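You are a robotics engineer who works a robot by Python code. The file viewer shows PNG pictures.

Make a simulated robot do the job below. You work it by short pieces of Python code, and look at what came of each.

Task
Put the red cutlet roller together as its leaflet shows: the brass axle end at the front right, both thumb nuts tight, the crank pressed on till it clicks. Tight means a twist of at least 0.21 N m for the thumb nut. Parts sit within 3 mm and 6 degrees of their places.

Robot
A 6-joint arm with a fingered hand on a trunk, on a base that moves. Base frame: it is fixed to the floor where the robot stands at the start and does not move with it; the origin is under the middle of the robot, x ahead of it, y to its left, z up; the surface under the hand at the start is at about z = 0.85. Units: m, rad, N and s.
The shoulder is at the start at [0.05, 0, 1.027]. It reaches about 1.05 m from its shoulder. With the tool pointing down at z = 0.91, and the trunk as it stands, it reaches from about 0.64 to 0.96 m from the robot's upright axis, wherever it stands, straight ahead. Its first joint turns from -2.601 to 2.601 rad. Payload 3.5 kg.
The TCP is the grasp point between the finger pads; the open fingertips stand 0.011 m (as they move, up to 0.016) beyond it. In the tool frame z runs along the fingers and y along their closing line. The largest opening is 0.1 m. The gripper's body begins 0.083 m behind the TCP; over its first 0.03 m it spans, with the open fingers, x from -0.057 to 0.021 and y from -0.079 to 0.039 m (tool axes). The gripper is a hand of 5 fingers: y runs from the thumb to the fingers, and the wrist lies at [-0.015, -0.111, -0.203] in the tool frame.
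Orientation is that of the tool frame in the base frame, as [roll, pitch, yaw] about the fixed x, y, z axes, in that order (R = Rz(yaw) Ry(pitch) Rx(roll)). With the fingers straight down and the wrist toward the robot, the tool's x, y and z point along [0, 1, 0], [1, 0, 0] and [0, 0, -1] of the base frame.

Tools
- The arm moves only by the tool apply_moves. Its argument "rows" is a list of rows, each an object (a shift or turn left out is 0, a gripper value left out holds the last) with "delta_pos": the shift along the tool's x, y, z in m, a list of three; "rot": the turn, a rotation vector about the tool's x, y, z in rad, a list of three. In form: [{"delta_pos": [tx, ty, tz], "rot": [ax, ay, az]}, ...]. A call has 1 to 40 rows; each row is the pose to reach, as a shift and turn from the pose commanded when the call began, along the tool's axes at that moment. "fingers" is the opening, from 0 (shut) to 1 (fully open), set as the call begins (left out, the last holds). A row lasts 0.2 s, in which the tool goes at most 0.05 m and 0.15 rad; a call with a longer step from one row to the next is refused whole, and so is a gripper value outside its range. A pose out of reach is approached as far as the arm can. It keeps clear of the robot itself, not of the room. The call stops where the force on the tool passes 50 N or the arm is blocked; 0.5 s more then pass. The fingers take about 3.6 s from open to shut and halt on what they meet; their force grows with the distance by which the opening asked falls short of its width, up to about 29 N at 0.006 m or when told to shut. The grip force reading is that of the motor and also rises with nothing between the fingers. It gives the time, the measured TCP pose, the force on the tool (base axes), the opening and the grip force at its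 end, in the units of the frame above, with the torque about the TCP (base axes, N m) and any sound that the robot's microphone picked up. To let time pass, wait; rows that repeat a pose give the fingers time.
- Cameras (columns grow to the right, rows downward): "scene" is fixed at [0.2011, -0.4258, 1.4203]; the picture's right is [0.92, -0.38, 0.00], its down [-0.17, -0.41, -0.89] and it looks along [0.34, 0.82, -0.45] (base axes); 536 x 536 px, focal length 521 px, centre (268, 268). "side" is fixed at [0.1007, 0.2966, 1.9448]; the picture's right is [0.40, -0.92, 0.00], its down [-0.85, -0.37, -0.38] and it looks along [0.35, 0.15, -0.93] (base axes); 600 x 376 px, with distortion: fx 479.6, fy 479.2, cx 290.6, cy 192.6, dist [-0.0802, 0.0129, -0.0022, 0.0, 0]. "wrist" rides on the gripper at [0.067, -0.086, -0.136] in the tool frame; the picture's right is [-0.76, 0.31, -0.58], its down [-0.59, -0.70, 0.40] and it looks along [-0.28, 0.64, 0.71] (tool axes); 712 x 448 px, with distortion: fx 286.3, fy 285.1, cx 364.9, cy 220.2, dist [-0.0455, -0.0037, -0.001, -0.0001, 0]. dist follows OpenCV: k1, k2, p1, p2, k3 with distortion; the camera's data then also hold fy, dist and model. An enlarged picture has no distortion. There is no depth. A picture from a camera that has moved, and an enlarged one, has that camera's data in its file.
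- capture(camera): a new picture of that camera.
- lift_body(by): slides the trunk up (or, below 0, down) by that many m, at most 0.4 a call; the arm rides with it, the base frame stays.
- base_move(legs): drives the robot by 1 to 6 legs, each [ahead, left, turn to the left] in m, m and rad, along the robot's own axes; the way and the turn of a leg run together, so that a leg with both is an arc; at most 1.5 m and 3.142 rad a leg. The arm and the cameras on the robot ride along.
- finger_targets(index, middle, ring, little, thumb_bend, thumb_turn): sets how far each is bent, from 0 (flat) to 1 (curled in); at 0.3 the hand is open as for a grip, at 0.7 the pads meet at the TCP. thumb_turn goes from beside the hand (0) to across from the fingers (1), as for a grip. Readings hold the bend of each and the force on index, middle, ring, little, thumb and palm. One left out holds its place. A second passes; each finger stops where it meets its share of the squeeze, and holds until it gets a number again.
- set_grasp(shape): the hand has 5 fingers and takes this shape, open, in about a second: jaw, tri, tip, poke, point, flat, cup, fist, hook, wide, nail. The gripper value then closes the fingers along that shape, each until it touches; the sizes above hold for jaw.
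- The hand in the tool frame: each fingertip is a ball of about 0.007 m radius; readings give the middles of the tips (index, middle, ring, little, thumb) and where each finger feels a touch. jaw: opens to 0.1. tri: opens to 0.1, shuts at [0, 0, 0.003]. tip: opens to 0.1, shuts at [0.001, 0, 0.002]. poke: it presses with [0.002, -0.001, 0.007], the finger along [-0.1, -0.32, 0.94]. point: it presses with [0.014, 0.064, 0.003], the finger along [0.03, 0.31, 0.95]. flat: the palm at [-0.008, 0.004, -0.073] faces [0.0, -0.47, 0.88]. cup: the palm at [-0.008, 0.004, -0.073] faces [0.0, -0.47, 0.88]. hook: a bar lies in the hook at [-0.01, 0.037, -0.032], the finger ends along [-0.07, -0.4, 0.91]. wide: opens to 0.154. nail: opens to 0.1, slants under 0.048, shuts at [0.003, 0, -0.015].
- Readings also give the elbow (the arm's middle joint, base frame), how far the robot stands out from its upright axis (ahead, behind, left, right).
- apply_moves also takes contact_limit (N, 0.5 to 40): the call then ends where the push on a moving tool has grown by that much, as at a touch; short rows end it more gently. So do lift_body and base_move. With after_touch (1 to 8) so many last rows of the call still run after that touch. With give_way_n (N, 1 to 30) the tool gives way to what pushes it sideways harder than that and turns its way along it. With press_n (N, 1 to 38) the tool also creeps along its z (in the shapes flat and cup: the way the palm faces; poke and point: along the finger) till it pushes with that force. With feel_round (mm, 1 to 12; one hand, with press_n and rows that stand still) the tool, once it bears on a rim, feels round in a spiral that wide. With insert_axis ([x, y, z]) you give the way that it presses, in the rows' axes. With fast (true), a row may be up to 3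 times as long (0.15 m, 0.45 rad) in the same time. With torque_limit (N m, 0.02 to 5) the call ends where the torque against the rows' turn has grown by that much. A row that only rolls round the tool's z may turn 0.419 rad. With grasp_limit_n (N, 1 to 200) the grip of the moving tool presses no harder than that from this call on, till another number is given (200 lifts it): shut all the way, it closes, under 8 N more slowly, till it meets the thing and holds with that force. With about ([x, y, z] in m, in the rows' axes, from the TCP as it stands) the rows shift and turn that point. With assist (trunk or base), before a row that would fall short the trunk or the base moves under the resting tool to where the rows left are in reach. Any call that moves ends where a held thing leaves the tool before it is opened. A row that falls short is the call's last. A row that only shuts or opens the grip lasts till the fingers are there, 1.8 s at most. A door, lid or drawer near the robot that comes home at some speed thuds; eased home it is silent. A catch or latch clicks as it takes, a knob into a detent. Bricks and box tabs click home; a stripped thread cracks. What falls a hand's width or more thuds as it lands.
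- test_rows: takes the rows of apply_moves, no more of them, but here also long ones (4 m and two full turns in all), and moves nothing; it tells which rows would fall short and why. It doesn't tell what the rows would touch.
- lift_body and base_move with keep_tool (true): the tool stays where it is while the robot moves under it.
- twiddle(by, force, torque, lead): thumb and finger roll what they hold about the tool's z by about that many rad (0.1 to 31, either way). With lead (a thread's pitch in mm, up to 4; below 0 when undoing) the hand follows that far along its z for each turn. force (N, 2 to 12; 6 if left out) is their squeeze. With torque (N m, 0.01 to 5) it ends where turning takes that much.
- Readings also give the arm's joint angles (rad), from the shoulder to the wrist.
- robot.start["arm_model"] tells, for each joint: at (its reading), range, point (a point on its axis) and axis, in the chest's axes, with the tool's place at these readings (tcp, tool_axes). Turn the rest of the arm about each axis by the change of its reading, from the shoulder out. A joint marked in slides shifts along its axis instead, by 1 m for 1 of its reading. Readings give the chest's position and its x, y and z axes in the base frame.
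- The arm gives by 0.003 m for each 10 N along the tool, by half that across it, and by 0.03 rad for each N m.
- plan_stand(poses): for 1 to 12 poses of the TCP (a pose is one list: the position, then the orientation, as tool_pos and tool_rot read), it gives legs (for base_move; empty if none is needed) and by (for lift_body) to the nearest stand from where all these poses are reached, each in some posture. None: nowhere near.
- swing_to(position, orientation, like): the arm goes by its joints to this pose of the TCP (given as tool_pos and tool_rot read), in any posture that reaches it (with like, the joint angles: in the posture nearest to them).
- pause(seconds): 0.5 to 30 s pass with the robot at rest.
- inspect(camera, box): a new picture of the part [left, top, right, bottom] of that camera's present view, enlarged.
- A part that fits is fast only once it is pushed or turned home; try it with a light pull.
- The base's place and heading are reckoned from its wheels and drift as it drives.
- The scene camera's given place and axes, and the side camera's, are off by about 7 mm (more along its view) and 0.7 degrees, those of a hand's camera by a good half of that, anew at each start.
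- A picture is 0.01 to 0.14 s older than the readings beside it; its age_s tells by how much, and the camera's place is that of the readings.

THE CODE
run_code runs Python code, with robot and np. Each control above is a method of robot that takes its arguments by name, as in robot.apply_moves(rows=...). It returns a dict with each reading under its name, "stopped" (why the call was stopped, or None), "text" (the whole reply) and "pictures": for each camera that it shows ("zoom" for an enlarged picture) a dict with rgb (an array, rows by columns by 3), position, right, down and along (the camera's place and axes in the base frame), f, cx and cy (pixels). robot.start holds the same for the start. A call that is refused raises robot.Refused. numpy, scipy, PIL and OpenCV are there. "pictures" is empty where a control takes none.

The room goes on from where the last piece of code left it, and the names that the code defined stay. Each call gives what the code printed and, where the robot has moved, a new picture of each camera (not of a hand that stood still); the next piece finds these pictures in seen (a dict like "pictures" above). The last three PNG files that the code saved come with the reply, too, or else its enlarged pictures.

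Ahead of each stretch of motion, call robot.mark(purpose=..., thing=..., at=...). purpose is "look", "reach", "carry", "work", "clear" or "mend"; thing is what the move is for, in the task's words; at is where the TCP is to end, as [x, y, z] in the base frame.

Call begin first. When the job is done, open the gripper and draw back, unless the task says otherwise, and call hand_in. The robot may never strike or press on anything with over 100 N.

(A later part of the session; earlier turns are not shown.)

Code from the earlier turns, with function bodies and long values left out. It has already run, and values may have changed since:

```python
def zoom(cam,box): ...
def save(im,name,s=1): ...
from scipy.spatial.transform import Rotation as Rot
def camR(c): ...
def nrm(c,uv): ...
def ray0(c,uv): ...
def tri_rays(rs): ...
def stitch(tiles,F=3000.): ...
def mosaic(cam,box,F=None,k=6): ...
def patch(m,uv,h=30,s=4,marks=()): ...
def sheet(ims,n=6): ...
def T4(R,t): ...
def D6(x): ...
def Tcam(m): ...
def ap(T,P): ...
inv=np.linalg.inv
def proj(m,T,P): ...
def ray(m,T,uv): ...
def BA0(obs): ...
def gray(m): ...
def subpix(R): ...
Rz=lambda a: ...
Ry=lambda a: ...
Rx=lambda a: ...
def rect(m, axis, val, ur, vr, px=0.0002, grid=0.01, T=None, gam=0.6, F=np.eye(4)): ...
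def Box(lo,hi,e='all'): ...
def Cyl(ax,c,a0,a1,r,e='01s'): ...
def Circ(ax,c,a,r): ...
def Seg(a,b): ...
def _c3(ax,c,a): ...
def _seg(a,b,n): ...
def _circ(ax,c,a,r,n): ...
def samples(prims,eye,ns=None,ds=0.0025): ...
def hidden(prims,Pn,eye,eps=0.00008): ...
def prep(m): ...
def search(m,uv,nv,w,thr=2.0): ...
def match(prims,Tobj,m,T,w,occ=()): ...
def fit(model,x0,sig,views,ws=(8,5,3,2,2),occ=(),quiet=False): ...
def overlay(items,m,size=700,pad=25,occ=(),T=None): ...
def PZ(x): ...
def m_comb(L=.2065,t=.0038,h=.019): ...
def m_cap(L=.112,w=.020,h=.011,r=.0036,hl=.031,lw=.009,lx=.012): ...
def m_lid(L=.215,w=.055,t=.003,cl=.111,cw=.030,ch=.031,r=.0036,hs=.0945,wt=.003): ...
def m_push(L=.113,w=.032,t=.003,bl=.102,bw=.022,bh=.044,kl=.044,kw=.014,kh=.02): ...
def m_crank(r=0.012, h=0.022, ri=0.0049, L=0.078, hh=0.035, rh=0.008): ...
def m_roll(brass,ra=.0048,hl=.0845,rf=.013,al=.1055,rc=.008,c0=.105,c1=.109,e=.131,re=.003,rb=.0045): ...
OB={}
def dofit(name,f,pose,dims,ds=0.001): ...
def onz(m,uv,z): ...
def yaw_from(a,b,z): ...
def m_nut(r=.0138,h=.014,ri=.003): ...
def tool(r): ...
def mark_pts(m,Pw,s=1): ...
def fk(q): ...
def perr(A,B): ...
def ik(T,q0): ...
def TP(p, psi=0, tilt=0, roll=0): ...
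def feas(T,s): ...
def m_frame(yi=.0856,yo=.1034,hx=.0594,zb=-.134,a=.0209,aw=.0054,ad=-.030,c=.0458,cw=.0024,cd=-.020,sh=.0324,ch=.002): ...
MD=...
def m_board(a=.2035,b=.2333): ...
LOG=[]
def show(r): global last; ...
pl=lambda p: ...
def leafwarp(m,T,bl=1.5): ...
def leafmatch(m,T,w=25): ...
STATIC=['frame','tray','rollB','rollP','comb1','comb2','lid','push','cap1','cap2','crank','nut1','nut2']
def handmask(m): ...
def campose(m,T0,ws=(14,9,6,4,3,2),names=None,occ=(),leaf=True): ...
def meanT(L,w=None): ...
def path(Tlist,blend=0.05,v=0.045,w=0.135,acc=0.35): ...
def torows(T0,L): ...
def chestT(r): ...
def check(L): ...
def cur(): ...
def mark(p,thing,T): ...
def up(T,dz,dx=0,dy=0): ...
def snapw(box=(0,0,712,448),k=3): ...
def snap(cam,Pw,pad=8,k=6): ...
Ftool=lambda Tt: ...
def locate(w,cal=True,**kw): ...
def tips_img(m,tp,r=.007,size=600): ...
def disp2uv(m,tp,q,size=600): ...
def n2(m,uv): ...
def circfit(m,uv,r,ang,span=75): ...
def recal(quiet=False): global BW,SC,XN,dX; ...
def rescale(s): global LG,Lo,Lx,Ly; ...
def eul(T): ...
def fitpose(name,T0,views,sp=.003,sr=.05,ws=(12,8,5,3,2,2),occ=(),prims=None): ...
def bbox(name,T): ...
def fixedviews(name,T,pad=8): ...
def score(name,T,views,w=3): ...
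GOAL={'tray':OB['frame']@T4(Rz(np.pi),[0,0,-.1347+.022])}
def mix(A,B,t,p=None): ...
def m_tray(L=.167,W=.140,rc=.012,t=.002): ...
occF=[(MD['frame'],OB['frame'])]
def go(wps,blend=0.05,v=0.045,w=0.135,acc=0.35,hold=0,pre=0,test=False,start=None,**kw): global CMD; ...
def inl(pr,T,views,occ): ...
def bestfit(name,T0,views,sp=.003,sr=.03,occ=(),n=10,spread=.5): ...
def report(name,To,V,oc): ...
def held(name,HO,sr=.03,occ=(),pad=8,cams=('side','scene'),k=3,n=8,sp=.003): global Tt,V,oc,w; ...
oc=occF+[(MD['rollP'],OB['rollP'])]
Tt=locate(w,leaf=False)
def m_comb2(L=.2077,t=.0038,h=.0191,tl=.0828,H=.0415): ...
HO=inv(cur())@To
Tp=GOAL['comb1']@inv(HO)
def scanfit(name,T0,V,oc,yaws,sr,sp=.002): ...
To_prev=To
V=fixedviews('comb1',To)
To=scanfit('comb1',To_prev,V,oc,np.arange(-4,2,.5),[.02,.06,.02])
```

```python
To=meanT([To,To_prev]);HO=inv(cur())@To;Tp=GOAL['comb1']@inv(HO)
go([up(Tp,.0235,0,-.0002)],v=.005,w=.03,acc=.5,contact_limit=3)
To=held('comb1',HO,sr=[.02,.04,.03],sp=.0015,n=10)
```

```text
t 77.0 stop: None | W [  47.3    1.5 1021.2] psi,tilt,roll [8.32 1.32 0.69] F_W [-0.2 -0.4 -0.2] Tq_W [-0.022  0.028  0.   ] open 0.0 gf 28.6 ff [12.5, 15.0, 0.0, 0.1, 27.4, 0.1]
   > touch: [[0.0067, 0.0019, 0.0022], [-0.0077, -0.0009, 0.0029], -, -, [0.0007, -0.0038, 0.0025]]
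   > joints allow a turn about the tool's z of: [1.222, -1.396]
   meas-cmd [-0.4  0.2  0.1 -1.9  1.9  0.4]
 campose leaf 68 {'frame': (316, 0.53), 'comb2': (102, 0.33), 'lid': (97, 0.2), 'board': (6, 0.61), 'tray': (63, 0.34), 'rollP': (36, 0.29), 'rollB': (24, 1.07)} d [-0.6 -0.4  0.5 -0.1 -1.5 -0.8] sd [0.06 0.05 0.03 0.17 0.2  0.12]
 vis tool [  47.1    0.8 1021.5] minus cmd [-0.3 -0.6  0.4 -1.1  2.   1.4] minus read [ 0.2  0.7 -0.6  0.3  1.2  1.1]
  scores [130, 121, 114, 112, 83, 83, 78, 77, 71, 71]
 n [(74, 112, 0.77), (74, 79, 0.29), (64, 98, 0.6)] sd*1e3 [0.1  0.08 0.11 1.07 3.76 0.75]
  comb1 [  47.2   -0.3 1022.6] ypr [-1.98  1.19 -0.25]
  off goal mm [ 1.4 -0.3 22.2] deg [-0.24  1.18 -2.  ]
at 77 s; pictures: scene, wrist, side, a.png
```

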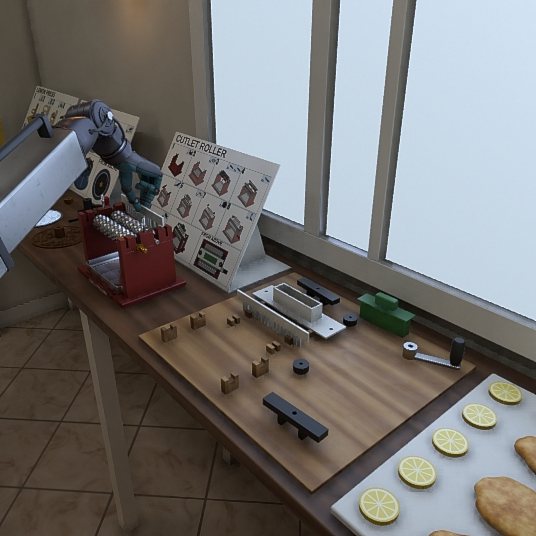

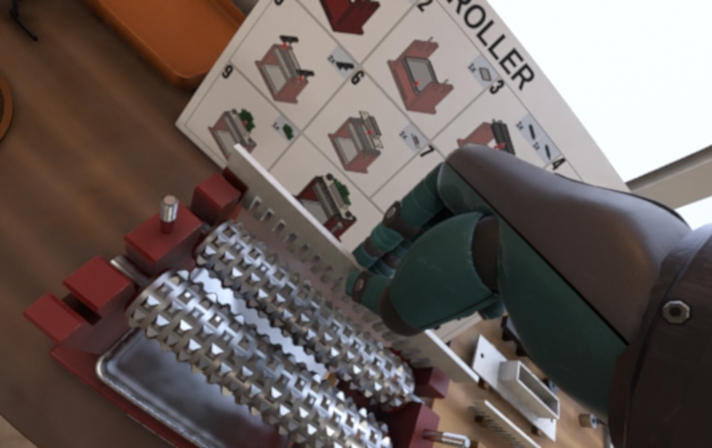

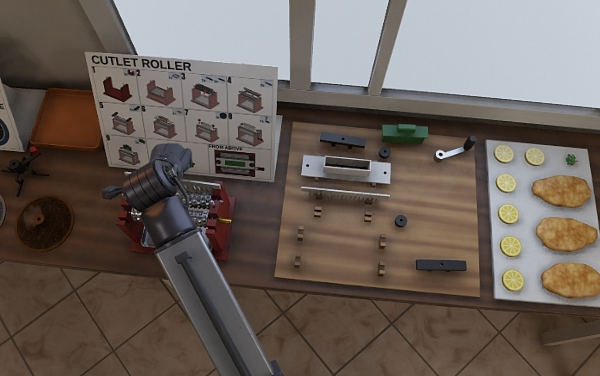

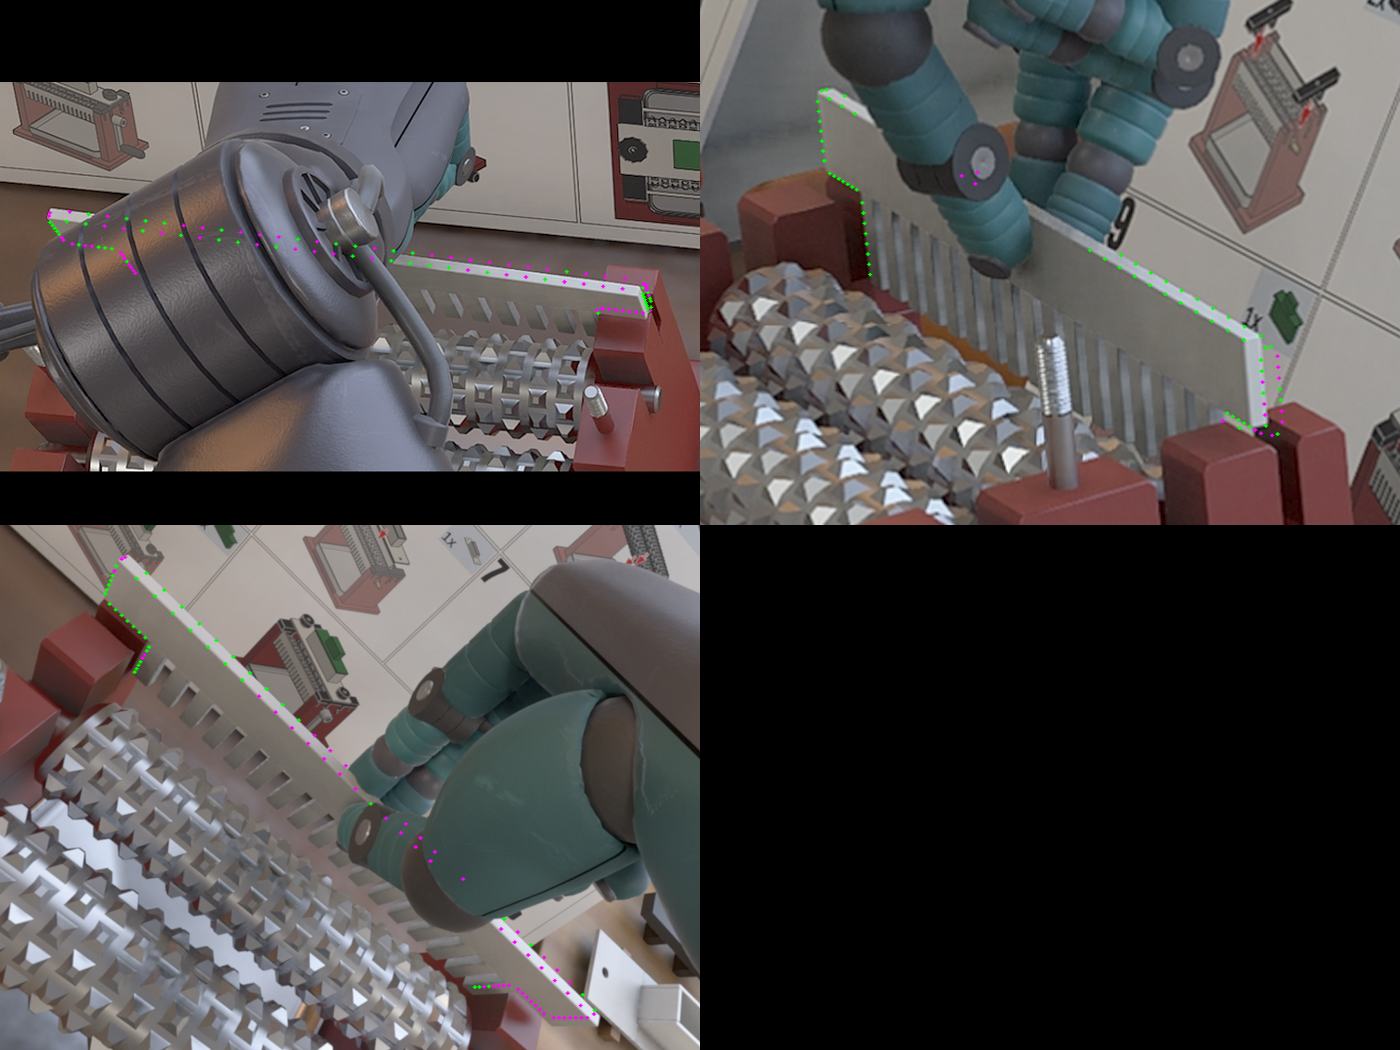

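```python
To=scanfit('comb1',Tt@HO,V,oc,np.arange(-5,-1,.5),[.02,.06,.02]);report('comb1',To,V,oc)
print(ap(inv(OB['frame'])@To,[[0,.095,-.019],[0,-.095,-.019],[0,.085,-.0415],[0,-.085,-.0415]])*1000)
print(last['fingertips'],last['bend'],robot.capture(camera='side')['text'])
```

```text
[(225, np.float64(-4.5)), (225, np.float64(-3.5)), (225, np.float64(-2.0)), (225, np.float64(-3.0))]
  scores [225, 225, 225, 224, 223]
 n [(90, 112, 0.22), (77, 77, 0.08), (91, 98, 0.18)] sd*1e3 [0.06 0.06 0.08 0.81 2.69 0.51]
  comb1 [  45.8    0.1 1023.8] ypr [-2.98  1.51 -1.05]
  off goal mm [ 0.1  0.1 23.4] deg [-1.02  1.52 -2.98]
[[ 50.4588  94.6683   1.6349]
 [ 40.6291 -95.045    5.1331]
 [ 49.3335  84.3002 -20.6695]
 [ 40.5385 -85.4433 -17.5396]]
[[0.0059, 0.0055, 0.0031], [-0.009, 0.0034, 0.0035], [-0.0232, -0.0193, -0.0551], [-0.032, -0.0166, -0.0635], [0.0005, -0.0078, 0.0022]] [0.71, 0.72, 1.0, 1.0, 0.69, 1.0] taken
at 77 s; pictures: a.png
```

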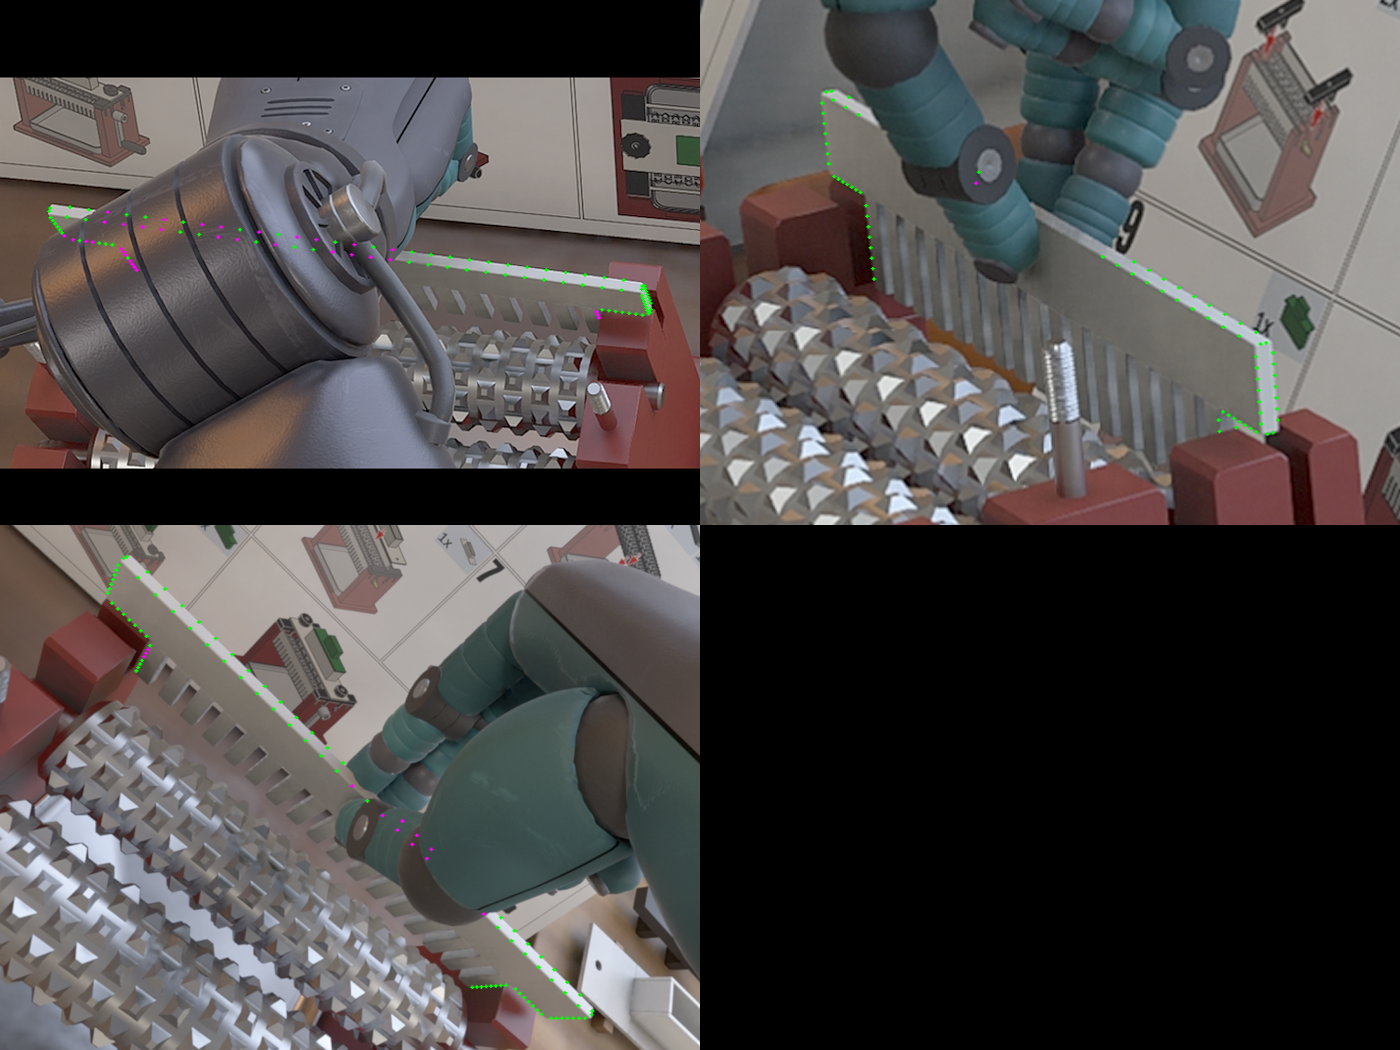

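```python
def rowsgo(L,**kw):
    global path
    p0=path;path=lambda *a,**k:list(L)
    try: return go([L[-1]],**kw)
    finally: path=p0
HO=inv(cur())@To@D6([0,0,0,np.radians(-.2),0,np.radians(-.6)]);Tp=GOAL['comb1']@inv(HO)
rowsgo([up(Tp,.023),up(Tp,.020),up(Tp,.016),up(Tp,.013)],contact_limit=3.5)
To=held('comb1',inv(cur())@up(GOAL['comb1'],cur()[2,3]-Tp[2,3]),sr=[.03,.05,.02],sp=.002,n=12)
print(ap(inv(OB['frame'])@To,[[0,.095,-.019],[0,-.095,-.019],[0,.085,-.0415],[0,-.085,-.0415]])*1000)
```

```text
t 78.2 stop: None | W [  47.     1.3 1010.8] psi,tilt,roll [11.74 -0.23  1.83] F_W [-0.9  0.5 -1. ] Tq_W [ 0.    -0.032  0.01 ] open 0.0 gf 28.3 ff [12.1, 15.2, 0.1, 0.1, 27.4, 0.1]
   > touch: [[0.0074, 0.0021, 0.0016], [-0.0083, -0.0008, 0.0028], -, -, [-0.0002, -0.0046, 0.0017]]
   > joints allow a turn about the tool's z of: [1.222, -1.396]
   meas-cmd [-0.4 -0.1 -0.   1.4  4.8 -2.6]
 campose leaf 65 {'frame': (276, 0.6), 'comb2': (73, 0.42), 'lid': (112, 0.26), 'crank': (21, 0.19), 'board': (5, 0.58), 'tray': (65, 0.34), 'rollP': (32, 0.32), 'rollB': (30, 1.17)} d [-0.6 -0.   0.   0.4 -0.6 -1.2] sd [0.05 0.04 0.03 0.16 0.18 0.12]
 vis tool [  47.2    0.8 1011.1] minus cmd [ 0.  -0.5  0.3 -0.   3.  -1.6] minus read [-0.2  0.5 -0.4 -0.2  0.3  1.3]
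  scores [136, 135, 135, 135, 135, 135, 134, 133, 110, 110, 99, 69]
 n [(84, 94, 0.39), (58, 62, 0.28), (70, 83, 0.47)] sd*1e3 [0.08 0.07 0.12 1.14 4.22 0.64]
  comb1 [  46.     0.4 1013.8] ypr [ 0.08 -0.13 -0.64]
  off goal mm [ 0.2  0.4 13.4] deg [-0.65 -0.14  0.07]
[[ 46.1563  95.1631  -7.7108]
 [ 46.3701 -94.8246  -5.5652]
 [ 46.223   84.9097 -30.0963]
 [ 46.4143 -85.0793 -28.1766]]
at 78 s; pictures: scene, wrist, side, a.png
```

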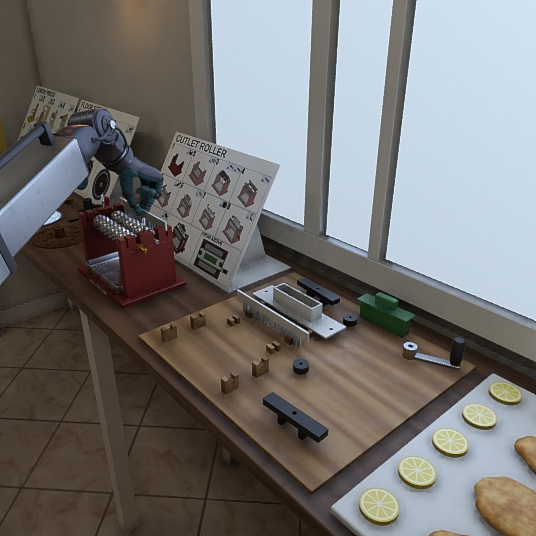

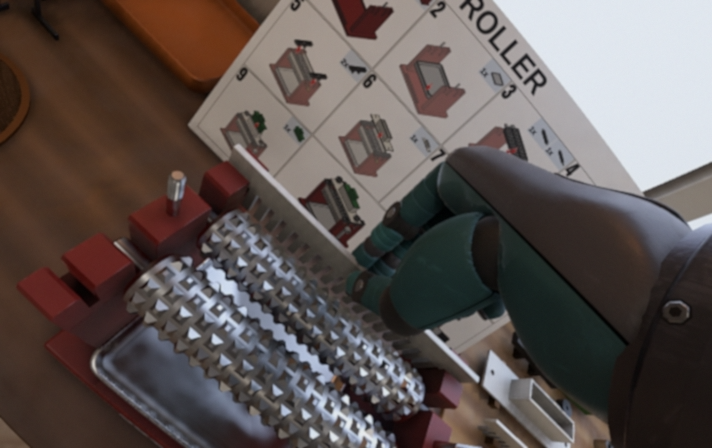

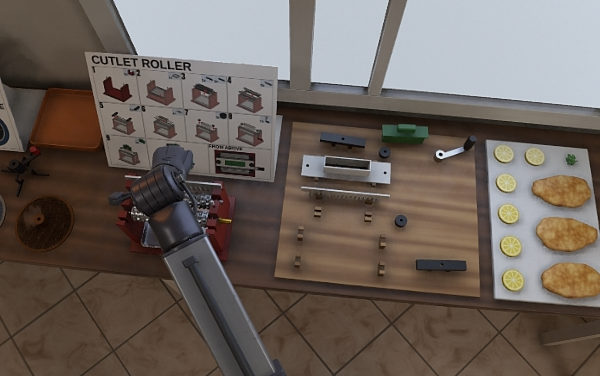

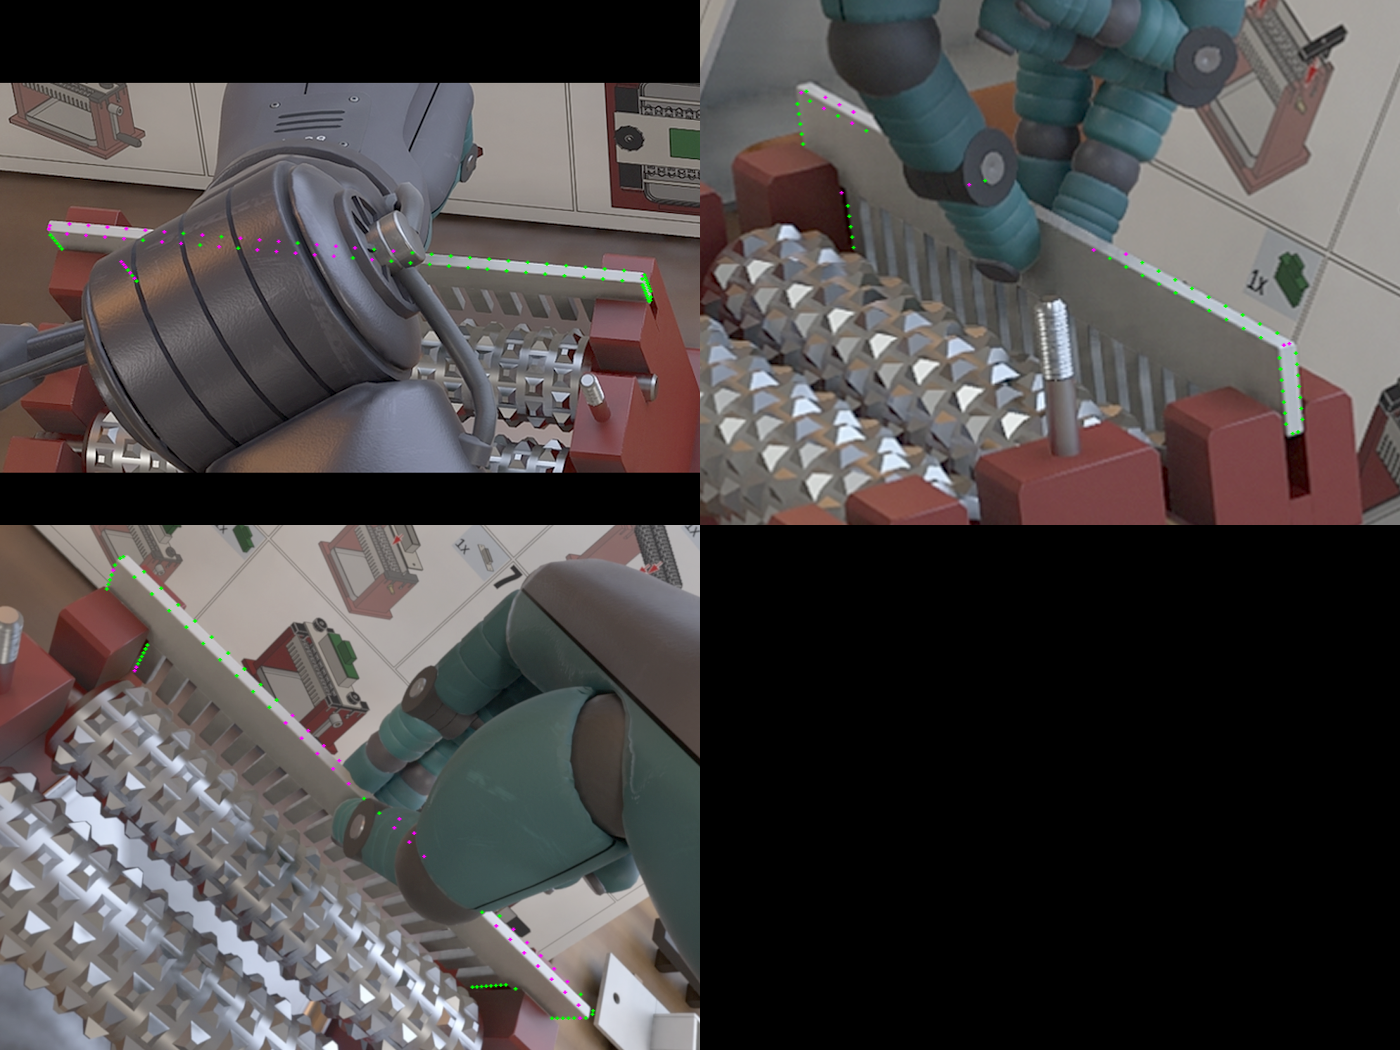

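```python
go([up(cur(),-.0075)],v=.004,acc=.6,contact_limit=3)
mark('clear','comb',up(cur(),.06))
go([],hold=1,fingers=.125)
oc=occF+[(MD[k],OB[k]) for k in('rollP','rollB')]
V=fixedviews('comb1',GOAL['comb1']);To=bestfit('comb1',GOAL['comb1'],V,sp=[.001,.001,.004],sr=[.02,.03,.005],occ=oc,n=8);report('comb1',To,V,oc)
```

```text
t 79.3 stop: stopped in row 3: the force on the tool changed by as much as was asked; the commanded pose now lies on the row's line, as far along as the tool got | W [  45.8    1.4 1009.8] psi,tilt,roll [11.74 -0.23  1.83] F_W [0.1 0.1 0.1] Tq_W [-0.013 -0.006  0.03 ] open 0.0 gf 29.4 ff [10.7, 16.6, 0.1, 0.1, 27.5, 0.0]
   > touch: [[0.0101, 0.0025, 0.0018], [-0.0083, -0.0014, 0.0036], -, -, [-0.0007, -0.0049, 0.0031]]
   > joints allow a turn about the tool's z of: [1.222, -1.396]
   > stopped in row 3: the force on the tool changed by as much as was asked; the commanded pose now lies on the row's line, as far along as the tool got
   meas-cmd [-1.4  0.1  0.   1.1  3.8 -2.1]
t 80.8 stop: None | W [  45.8    1.4 1009.9] psi,tilt,roll [11.74 -0.23  1.83] F_W [-0.  -0.1 -0.4] Tq_W [ 0.012  0.038 -0.02 ] open 0.0127 gf 0.0 ff [0.0, 0.0, 0.1, 0.0, 0.0, 0.0]
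   > mean force: [-0.13, -0.01, -0.22]
   > joints allow a turn about the tool's z of: [1.222, -1.396]
   meas-cmd [-0.6  0.   0.1  0.9  3.1 -1.7]
  scores [109, 108, 108, 108, 107, 107, 107, 62]
 n [(70, 81, 0.13), (57, 59, 0.1)] sd*1e3 [ 0.1   0.14  0.14  1.54 10.13  0.96]
  comb1 [  45.7    0.6 1001.2] ypr [-0.07  0.02  0.  ]
  off goal mm [-0.   0.6  0.7] deg [-0.    0.01 -0.08]
at 81 s; pictures: scene, wrist, side, a.png
```

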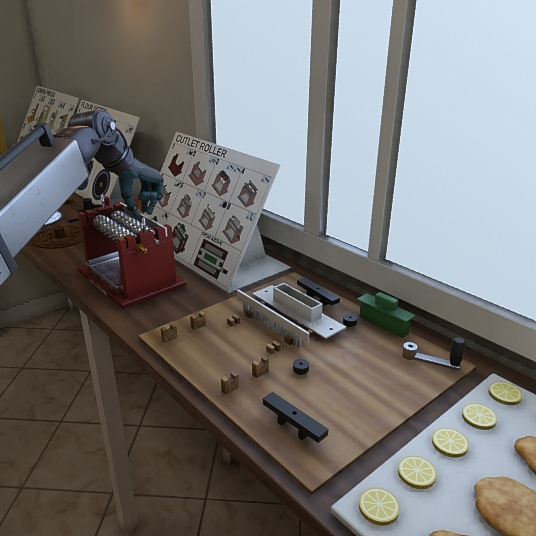

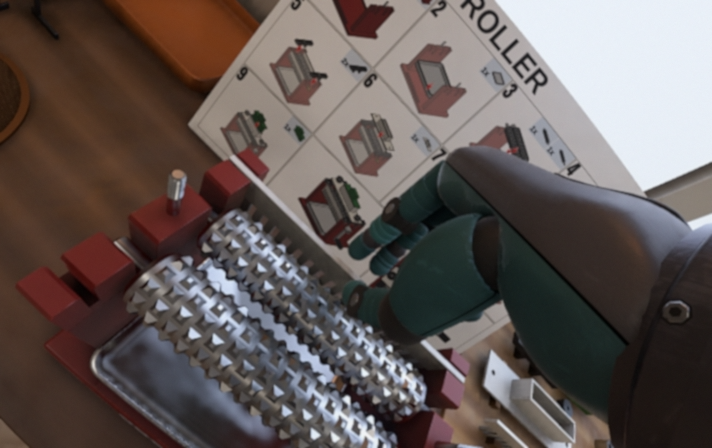

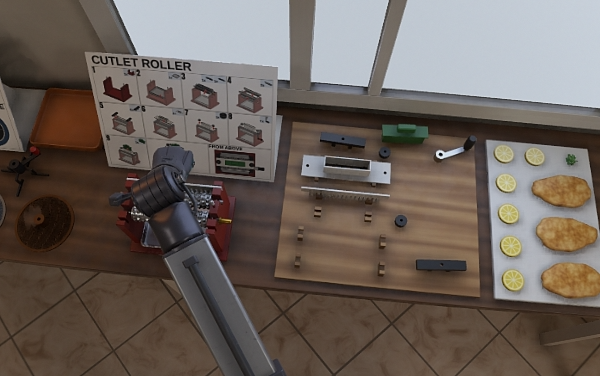

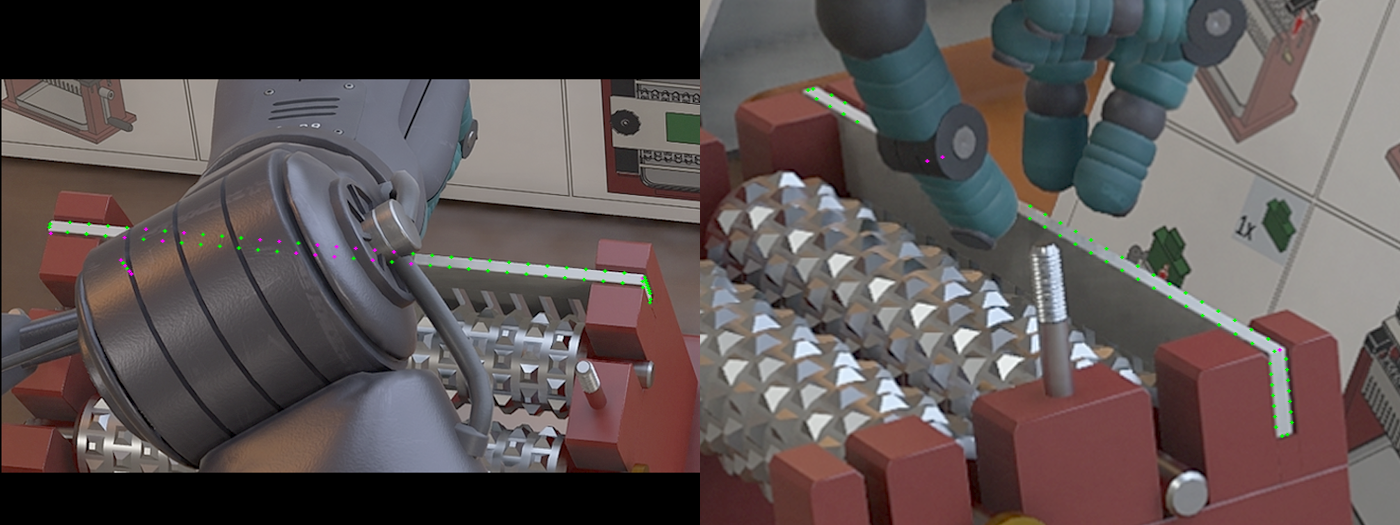

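```python
OB['comb1']=To;STATIC.append('comb1');GOAL['comb2']=OB['frame']@T4(np.eye(3),[-.046,0,-.0003])
Tc=cur();G=TP(OB['comb2'][:3,3]+[.0008,0,-.0025],-.45,0)
mark('reach','second comb',G)
go([up(Tc,.07),mix(Tc,G,.7,[.06,-.23,1.07]),up(G,.11),up(G,.025)],blend=[.03,.08,.04],fingers=.18)
w=snapw();Tt=locate(w,leaf=False)
def aim(G):  # command that brings the seen tool to G
    e=perr(Tt,cur());return T4(Rot.from_rotvec(-.5*e[3:]).as_matrix()@G[:3,:3],G[:3,3]-e[:3])
go([aim(G)],v=.02,contact_limit=5)
go([],hold=1,fingers=0.012,grasp_limit_n=12)
print(last['fingertips'])
STATIC.remove('comb2')
V=fixedviews('comb2',OB['comb2']);To=bestfit('comb2',OB['comb2'],V,sp=.002,sr=[.01,.05,.02],n=4);HO=inv(cur())@To
save(np.hstack([overlay([(MD['comb2'],To)],m,pad=40) for m in V]),'a.png')
```

```text
t 84.9 stop: None | W [ 105.8 -377.   923.2] psi,tilt,roll [-0.46 -0.24  0.05] F_W [0.  0.1 0.7] Tq_W [-0.026  0.019  0.03 ] open 0.0165 gf 0.0 ff [0.1, 0.1, 0.0, 0.0, 0.0, 0.0]
   > joints allow a turn about the tool's z of: [1.92, -1.047]
   meas-cmd [ 1.5 -2.4 -0.4  0.8 -4.1 -0.1]
 campose leaf 0 {'comb2': (87, 0.24), 'lid': (200, 0.19), 'cap2': (131, 0.43), 'nut1': (56, 0.48), 'board': (31, 0.15)} d [ 0.1 -0.3  0.  -0.7 -1.5 -0.7] sd [0.18 0.11 0.06 0.41 0.71 0.26]
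 vis tool [ 105.8 -375.6  923.8] minus cmd [ 0.7  0.1  0.3 -0.3 -3.8  0.6] minus read [ 0.1  0.2 -0.   0.4  1.5  0.7]
t 86.5 stop: None | W [ 104.5 -373.3  898.5] psi,tilt,roll [-0.45 -0.24  0.05] F_W [ 0.2 -1.1  0.1] Tq_W [0.028 0.022 0.01 ] open 0.0165 gf 0.1 ff [0.1, 0.0, 0.1, 0.0, 0.1, 0.1]
   > joints allow a turn about the tool's z of: [1.92, -1.222]
   meas-cmd [ 0.9  1.5  0.1  0.7 -6.   0.3]
t 88.2 stop: None | W [ 104.5 -373.5  898.1] psi,tilt,roll [-0.45 -0.24  0.05] F_W [ 0.2  0.4 -0.7] Tq_W [-0.019  0.006  0.01 ] open 0.0015 gf 11.5 ff [6.6, 5.0, 0.0, 0.0, 11.7, 0.1]
   > mean force: [-0.16, -0.34, -0.05]
   > touch: [[0.008, 0.0006, 0.0025], [-0.0082, 0.0011, 0.0037], -, -, [0.0002, -0.002, 0.0034]]
   > joints allow a turn about the tool's z of: [1.92, -1.222]
   meas-cmd [ 0.4  0.5 -0.3  0.6 -4.8  0.3]
[[0.0079, 0.0062, 0.0018], [-0.009, 0.0058, 0.0032], [-0.0223, -0.0188, -0.0455], [-0.031, -0.0169, -0.0565], [-0.0003, -0.0079, 0.0035]]
  scores [183, 183, 183, 183]
 n [(106, 111, 0.13), (102, 105, 0.11)] sd*1e3 [0.08 0.06 0.11 1.01 3.88 0.66]
  comb2 [ 103.7 -374.5  901.3] ypr [ 0.34  0.14 -0.01]
at 88 s; pictures: scene, wrist, side, a.png
```

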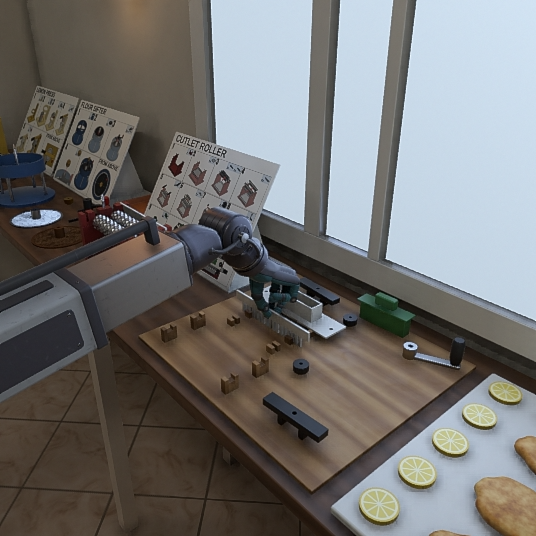

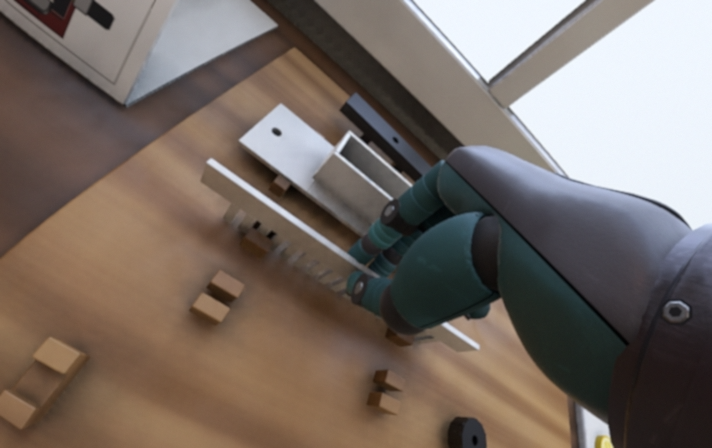

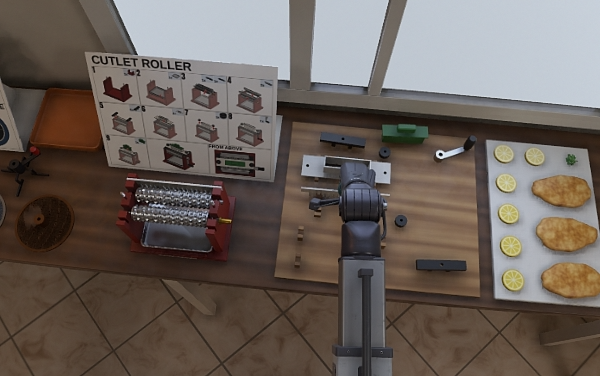

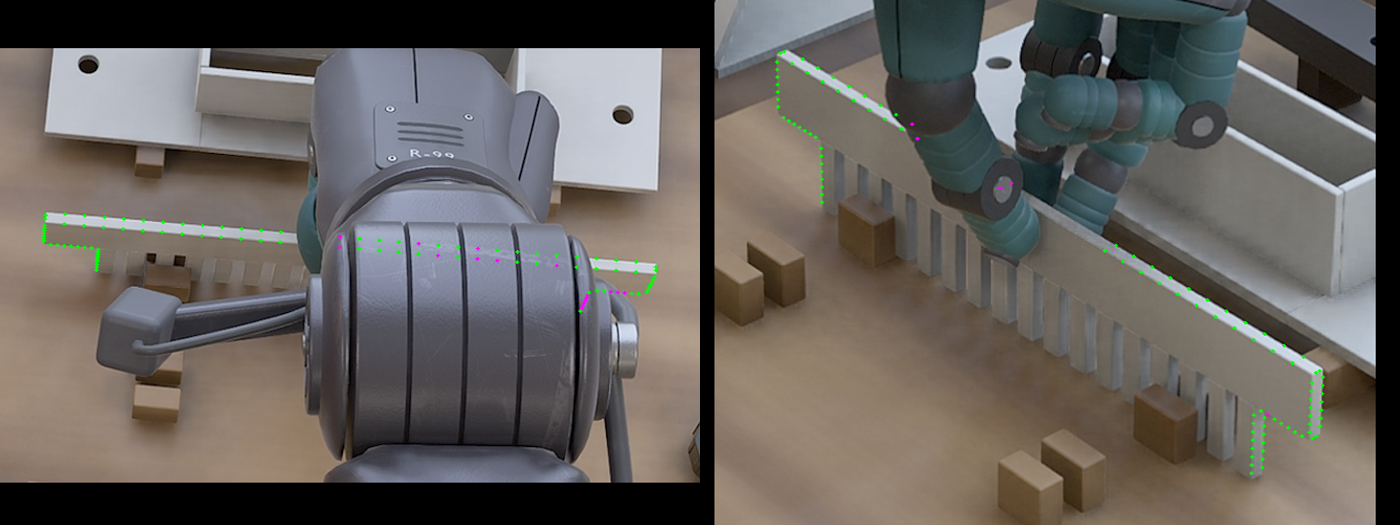

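```python
def held(name,HO,sr=.03,occ=(),pad=10,cams=('side','scene'),k=3,sp=.002,yaws=(0,)):
    global w,V,Tt,oc
    w=snapw(k=k);Tt=locate(w,occ=[(MD[name],cur()@HO)])
    V=[snap(c,bbox(name,Tt@HO),pad) for c in cams]+[w]
    oc=[(MD[j],OB[j]) for j in STATIC if np.linalg.norm(OB[j][:2,3]-Tt[:2,3])<.25]+list(occ)
    To=scanfit(name,Tt@HO,V,oc,yaws,sr,sp);report(name,To,V,oc);return To
Tp=GOAL['comb2']@inv(HO);Tc=cur()
mark('carry','second comb',Tp)
wps=[up(Tc,.075),up(Tp,.10,.04,-.23),up(Tp,.095),up(Tp,.048)]
go(wps,blend=[.04,.07,.025],acc=.25,test=True)
go(wps,blend=[.04,.07,.025],acc=.25)
To=held('comb2',HO,sr=[.03,.1,.02],yaws=np.arange(-7,7.1,1))
```

```text
rows 16 q end [-1.0555  1.9138  0.      0.1758 -0.4336 -1.4245  0.7129] margin [1.5101 0.3738 0.1152 2.4287 0.5276 2.289 ]
every row is in reach

t 91.9 stop: None | W [ -45.8    0.5 1045.7] psi,tilt,roll [-0.56 -0.24  0.05] F_W [ 0.3 -0.1 -0.9] Tq_W [-0.009 -0.029 -0.05 ] open 0.0018 gf 12.0 ff [6.3, 5.1, 0.0, 0.0, 11.3, 0.0]
   > touch: [[0.0077, 0.0006, 0.002], [-0.0085, 0.001, 0.0037], -, -, [-0.0002, -0.0029, 0.0038]]
   > joints allow a turn about the tool's z of: [1.047, -1.571]
   meas-cmd [-0.1 -0.1 -0.4  0.1 -1.6  3.8]
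 campose leaf 86 {'frame': (337, 0.37), 'lid': (5, 0.05), 'cap1': (56, 0.24), 'board': (10, 0.29), 'tray': (138, 1.49), 'rollP': (17, 0.26), 'rollB': (8, 0.56), 'comb1': (47, 0.23)} d [ 1.7 -0.2 -0.3  0.3 -2.   0.5] sd [0.1  0.08 0.05 0.23 0.3  0.15]
 vis tool [ -46.3    0.5 1046.3] minus cmd [-0.6 -0.1  0.4 -0.1 -0.4  3.9] minus read [ 0.3 -0.7  1.   1.8  0.7  0.6]
[(230, np.float64(0.0)), (229, np.float64(-1.0)), (229, np.float64(1.0)), (123, np.float64(2.0))]
  scores [230, 230, 229, 229, 229]
 n [(101, 121, 0.34), (87, 88, 0.24), (88, 96, 0.32)] sd*1e3 [0.06 0.05 0.09 0.93 2.54 0.45]
  comb2 [ -47.3    0.1 1049.4] ypr [ 0.78 -0.93 -0.01]
  off goal mm [-1.   0.2 48.3] deg [-0.02 -0.94  0.77]
at 92 s; pictures: scene, wrist, side, a.png
```

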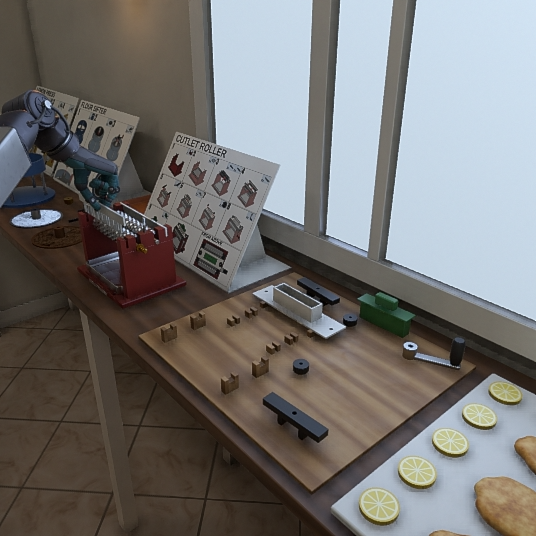

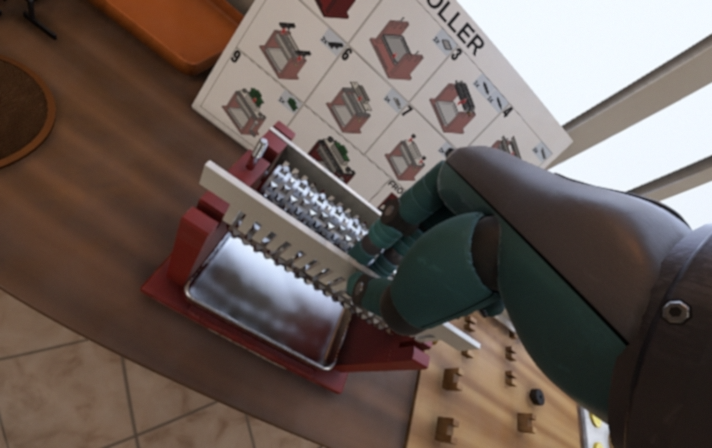

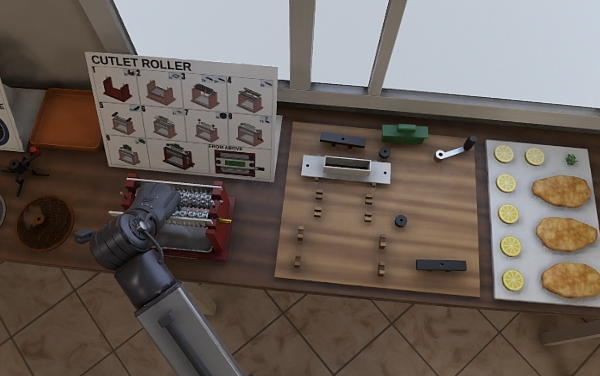

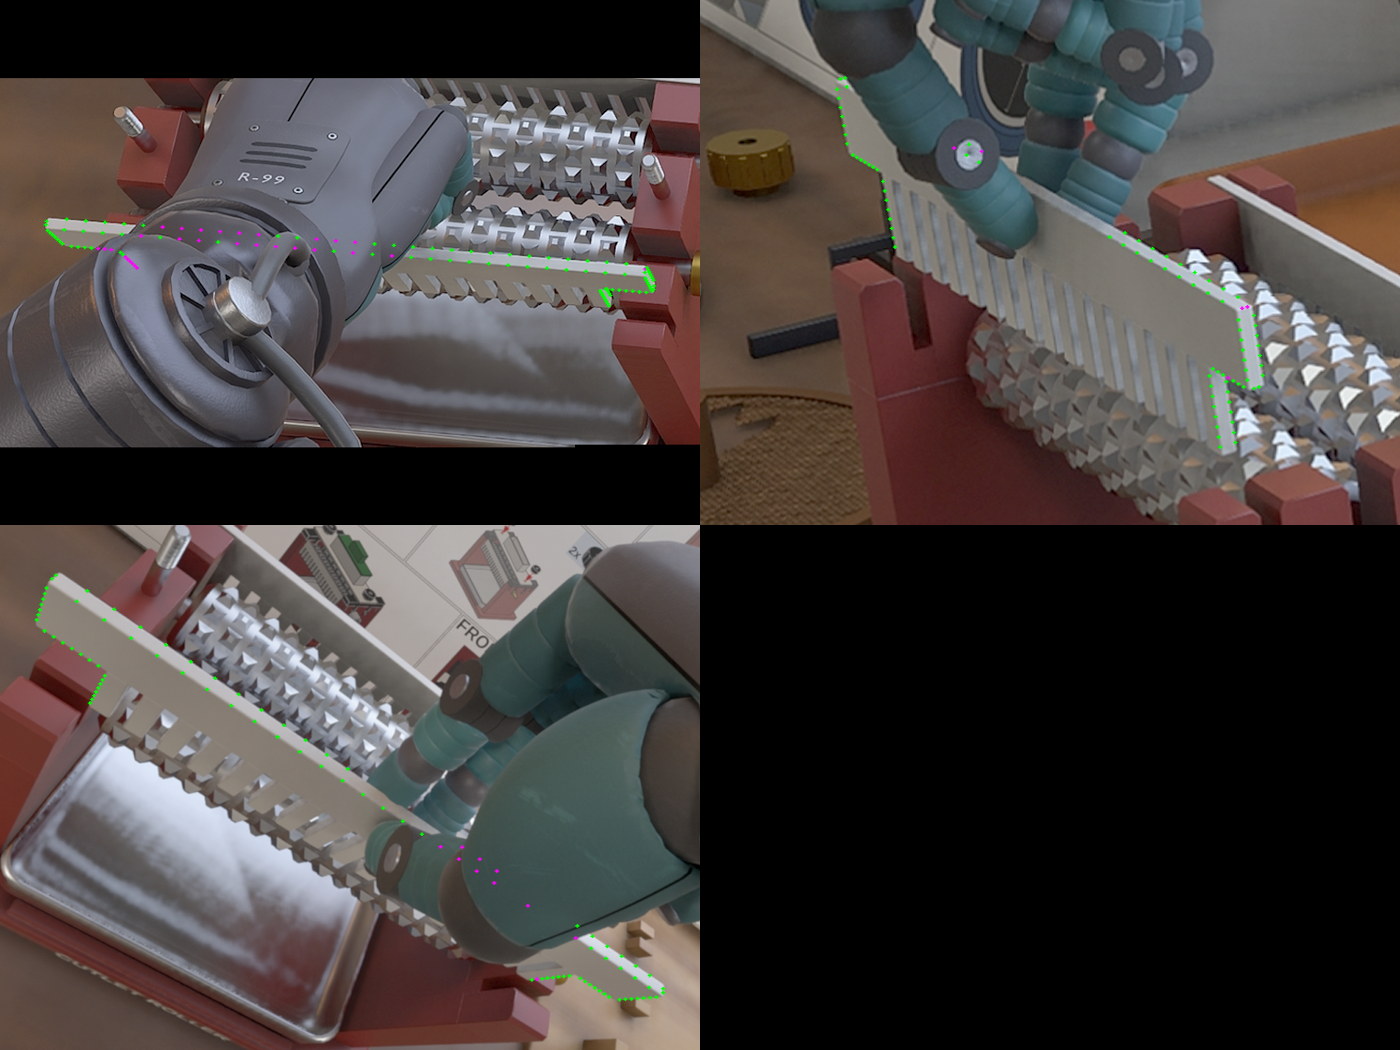

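```python
HO=inv(cur())@To;Tp=GOAL['comb2']@T4(Ry(np.radians(-.94)),[-.0002,0,0])@inv(HO)
go([up(Tp,.042),up(Tp,.0055)],blend=.002,v=.005,w=.015,acc=.5,contact_limit=3.5)
To=held('comb2',HO,sr=[.02,.05,.01],yaws=(-1,0,1))
```

```text
t 94.5 stop: None | W [ -46.1   -0.1 1002.8] psi,tilt,roll [-1.25 -0.23 -0.18] F_W [ 0.  -0.6 -0.1] Tq_W [ 0.013  0.006 -0.   ] open 0.0018 gf 11.9 ff [6.2, 5.0, 0.0, 0.0, 11.3, 0.0]
   > touch: [[0.0079, 0.0012, 0.0024], [-0.0096, 0.001, 0.0019], -, -, [0.0004, -0.0037, 0.0028]]
   > joints allow a turn about the tool's z of: [1.047, -1.571]
   meas-cmd [-1.2 -0.5 -0.3 -4.3 -1.2  4.4]
 campose leaf 70 {'frame': (342, 0.38), 'lid': (2, 1.29), 'cap1': (52, 0.21), 'board': (12, 0.74), 'tray': (119, 1.26), 'rollP': (18, 0.17), 'rollB': (13, 0.36), 'comb1': (42, 0.24)} d [ 0.5  0.1  0.9  0.2  0.7 -0.6] sd [0.08 0.07 0.05 0.23 0.26 0.16]
 vis tool [ -45.1    0.5 1003.3] minus cmd [ 0.3  0.3  0.3 -1.7 -1.6  2.7] minus read [ 0.7 -0.7 -0.3 -0.7 -0.3  0.2]
[(163, -1), (161, 0), (161, 1)]
  scores [162, 162, 162, 160, 160]
 n [(73, 91, 0.28), (53, 56, 0.27), (69, 79, 0.25)] sd*1e3 [0.08 0.06 0.13 1.22 3.48 0.63]
  comb2 [ -46.2    0.2 1006.5] ypr [ 0.1  -0.97 -0.12]
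  off goal mm [0.1 0.2 5.3] deg [-0.13 -0.98  0.08]
at 95 s; pictures: scene, wrist, side, a.png
```

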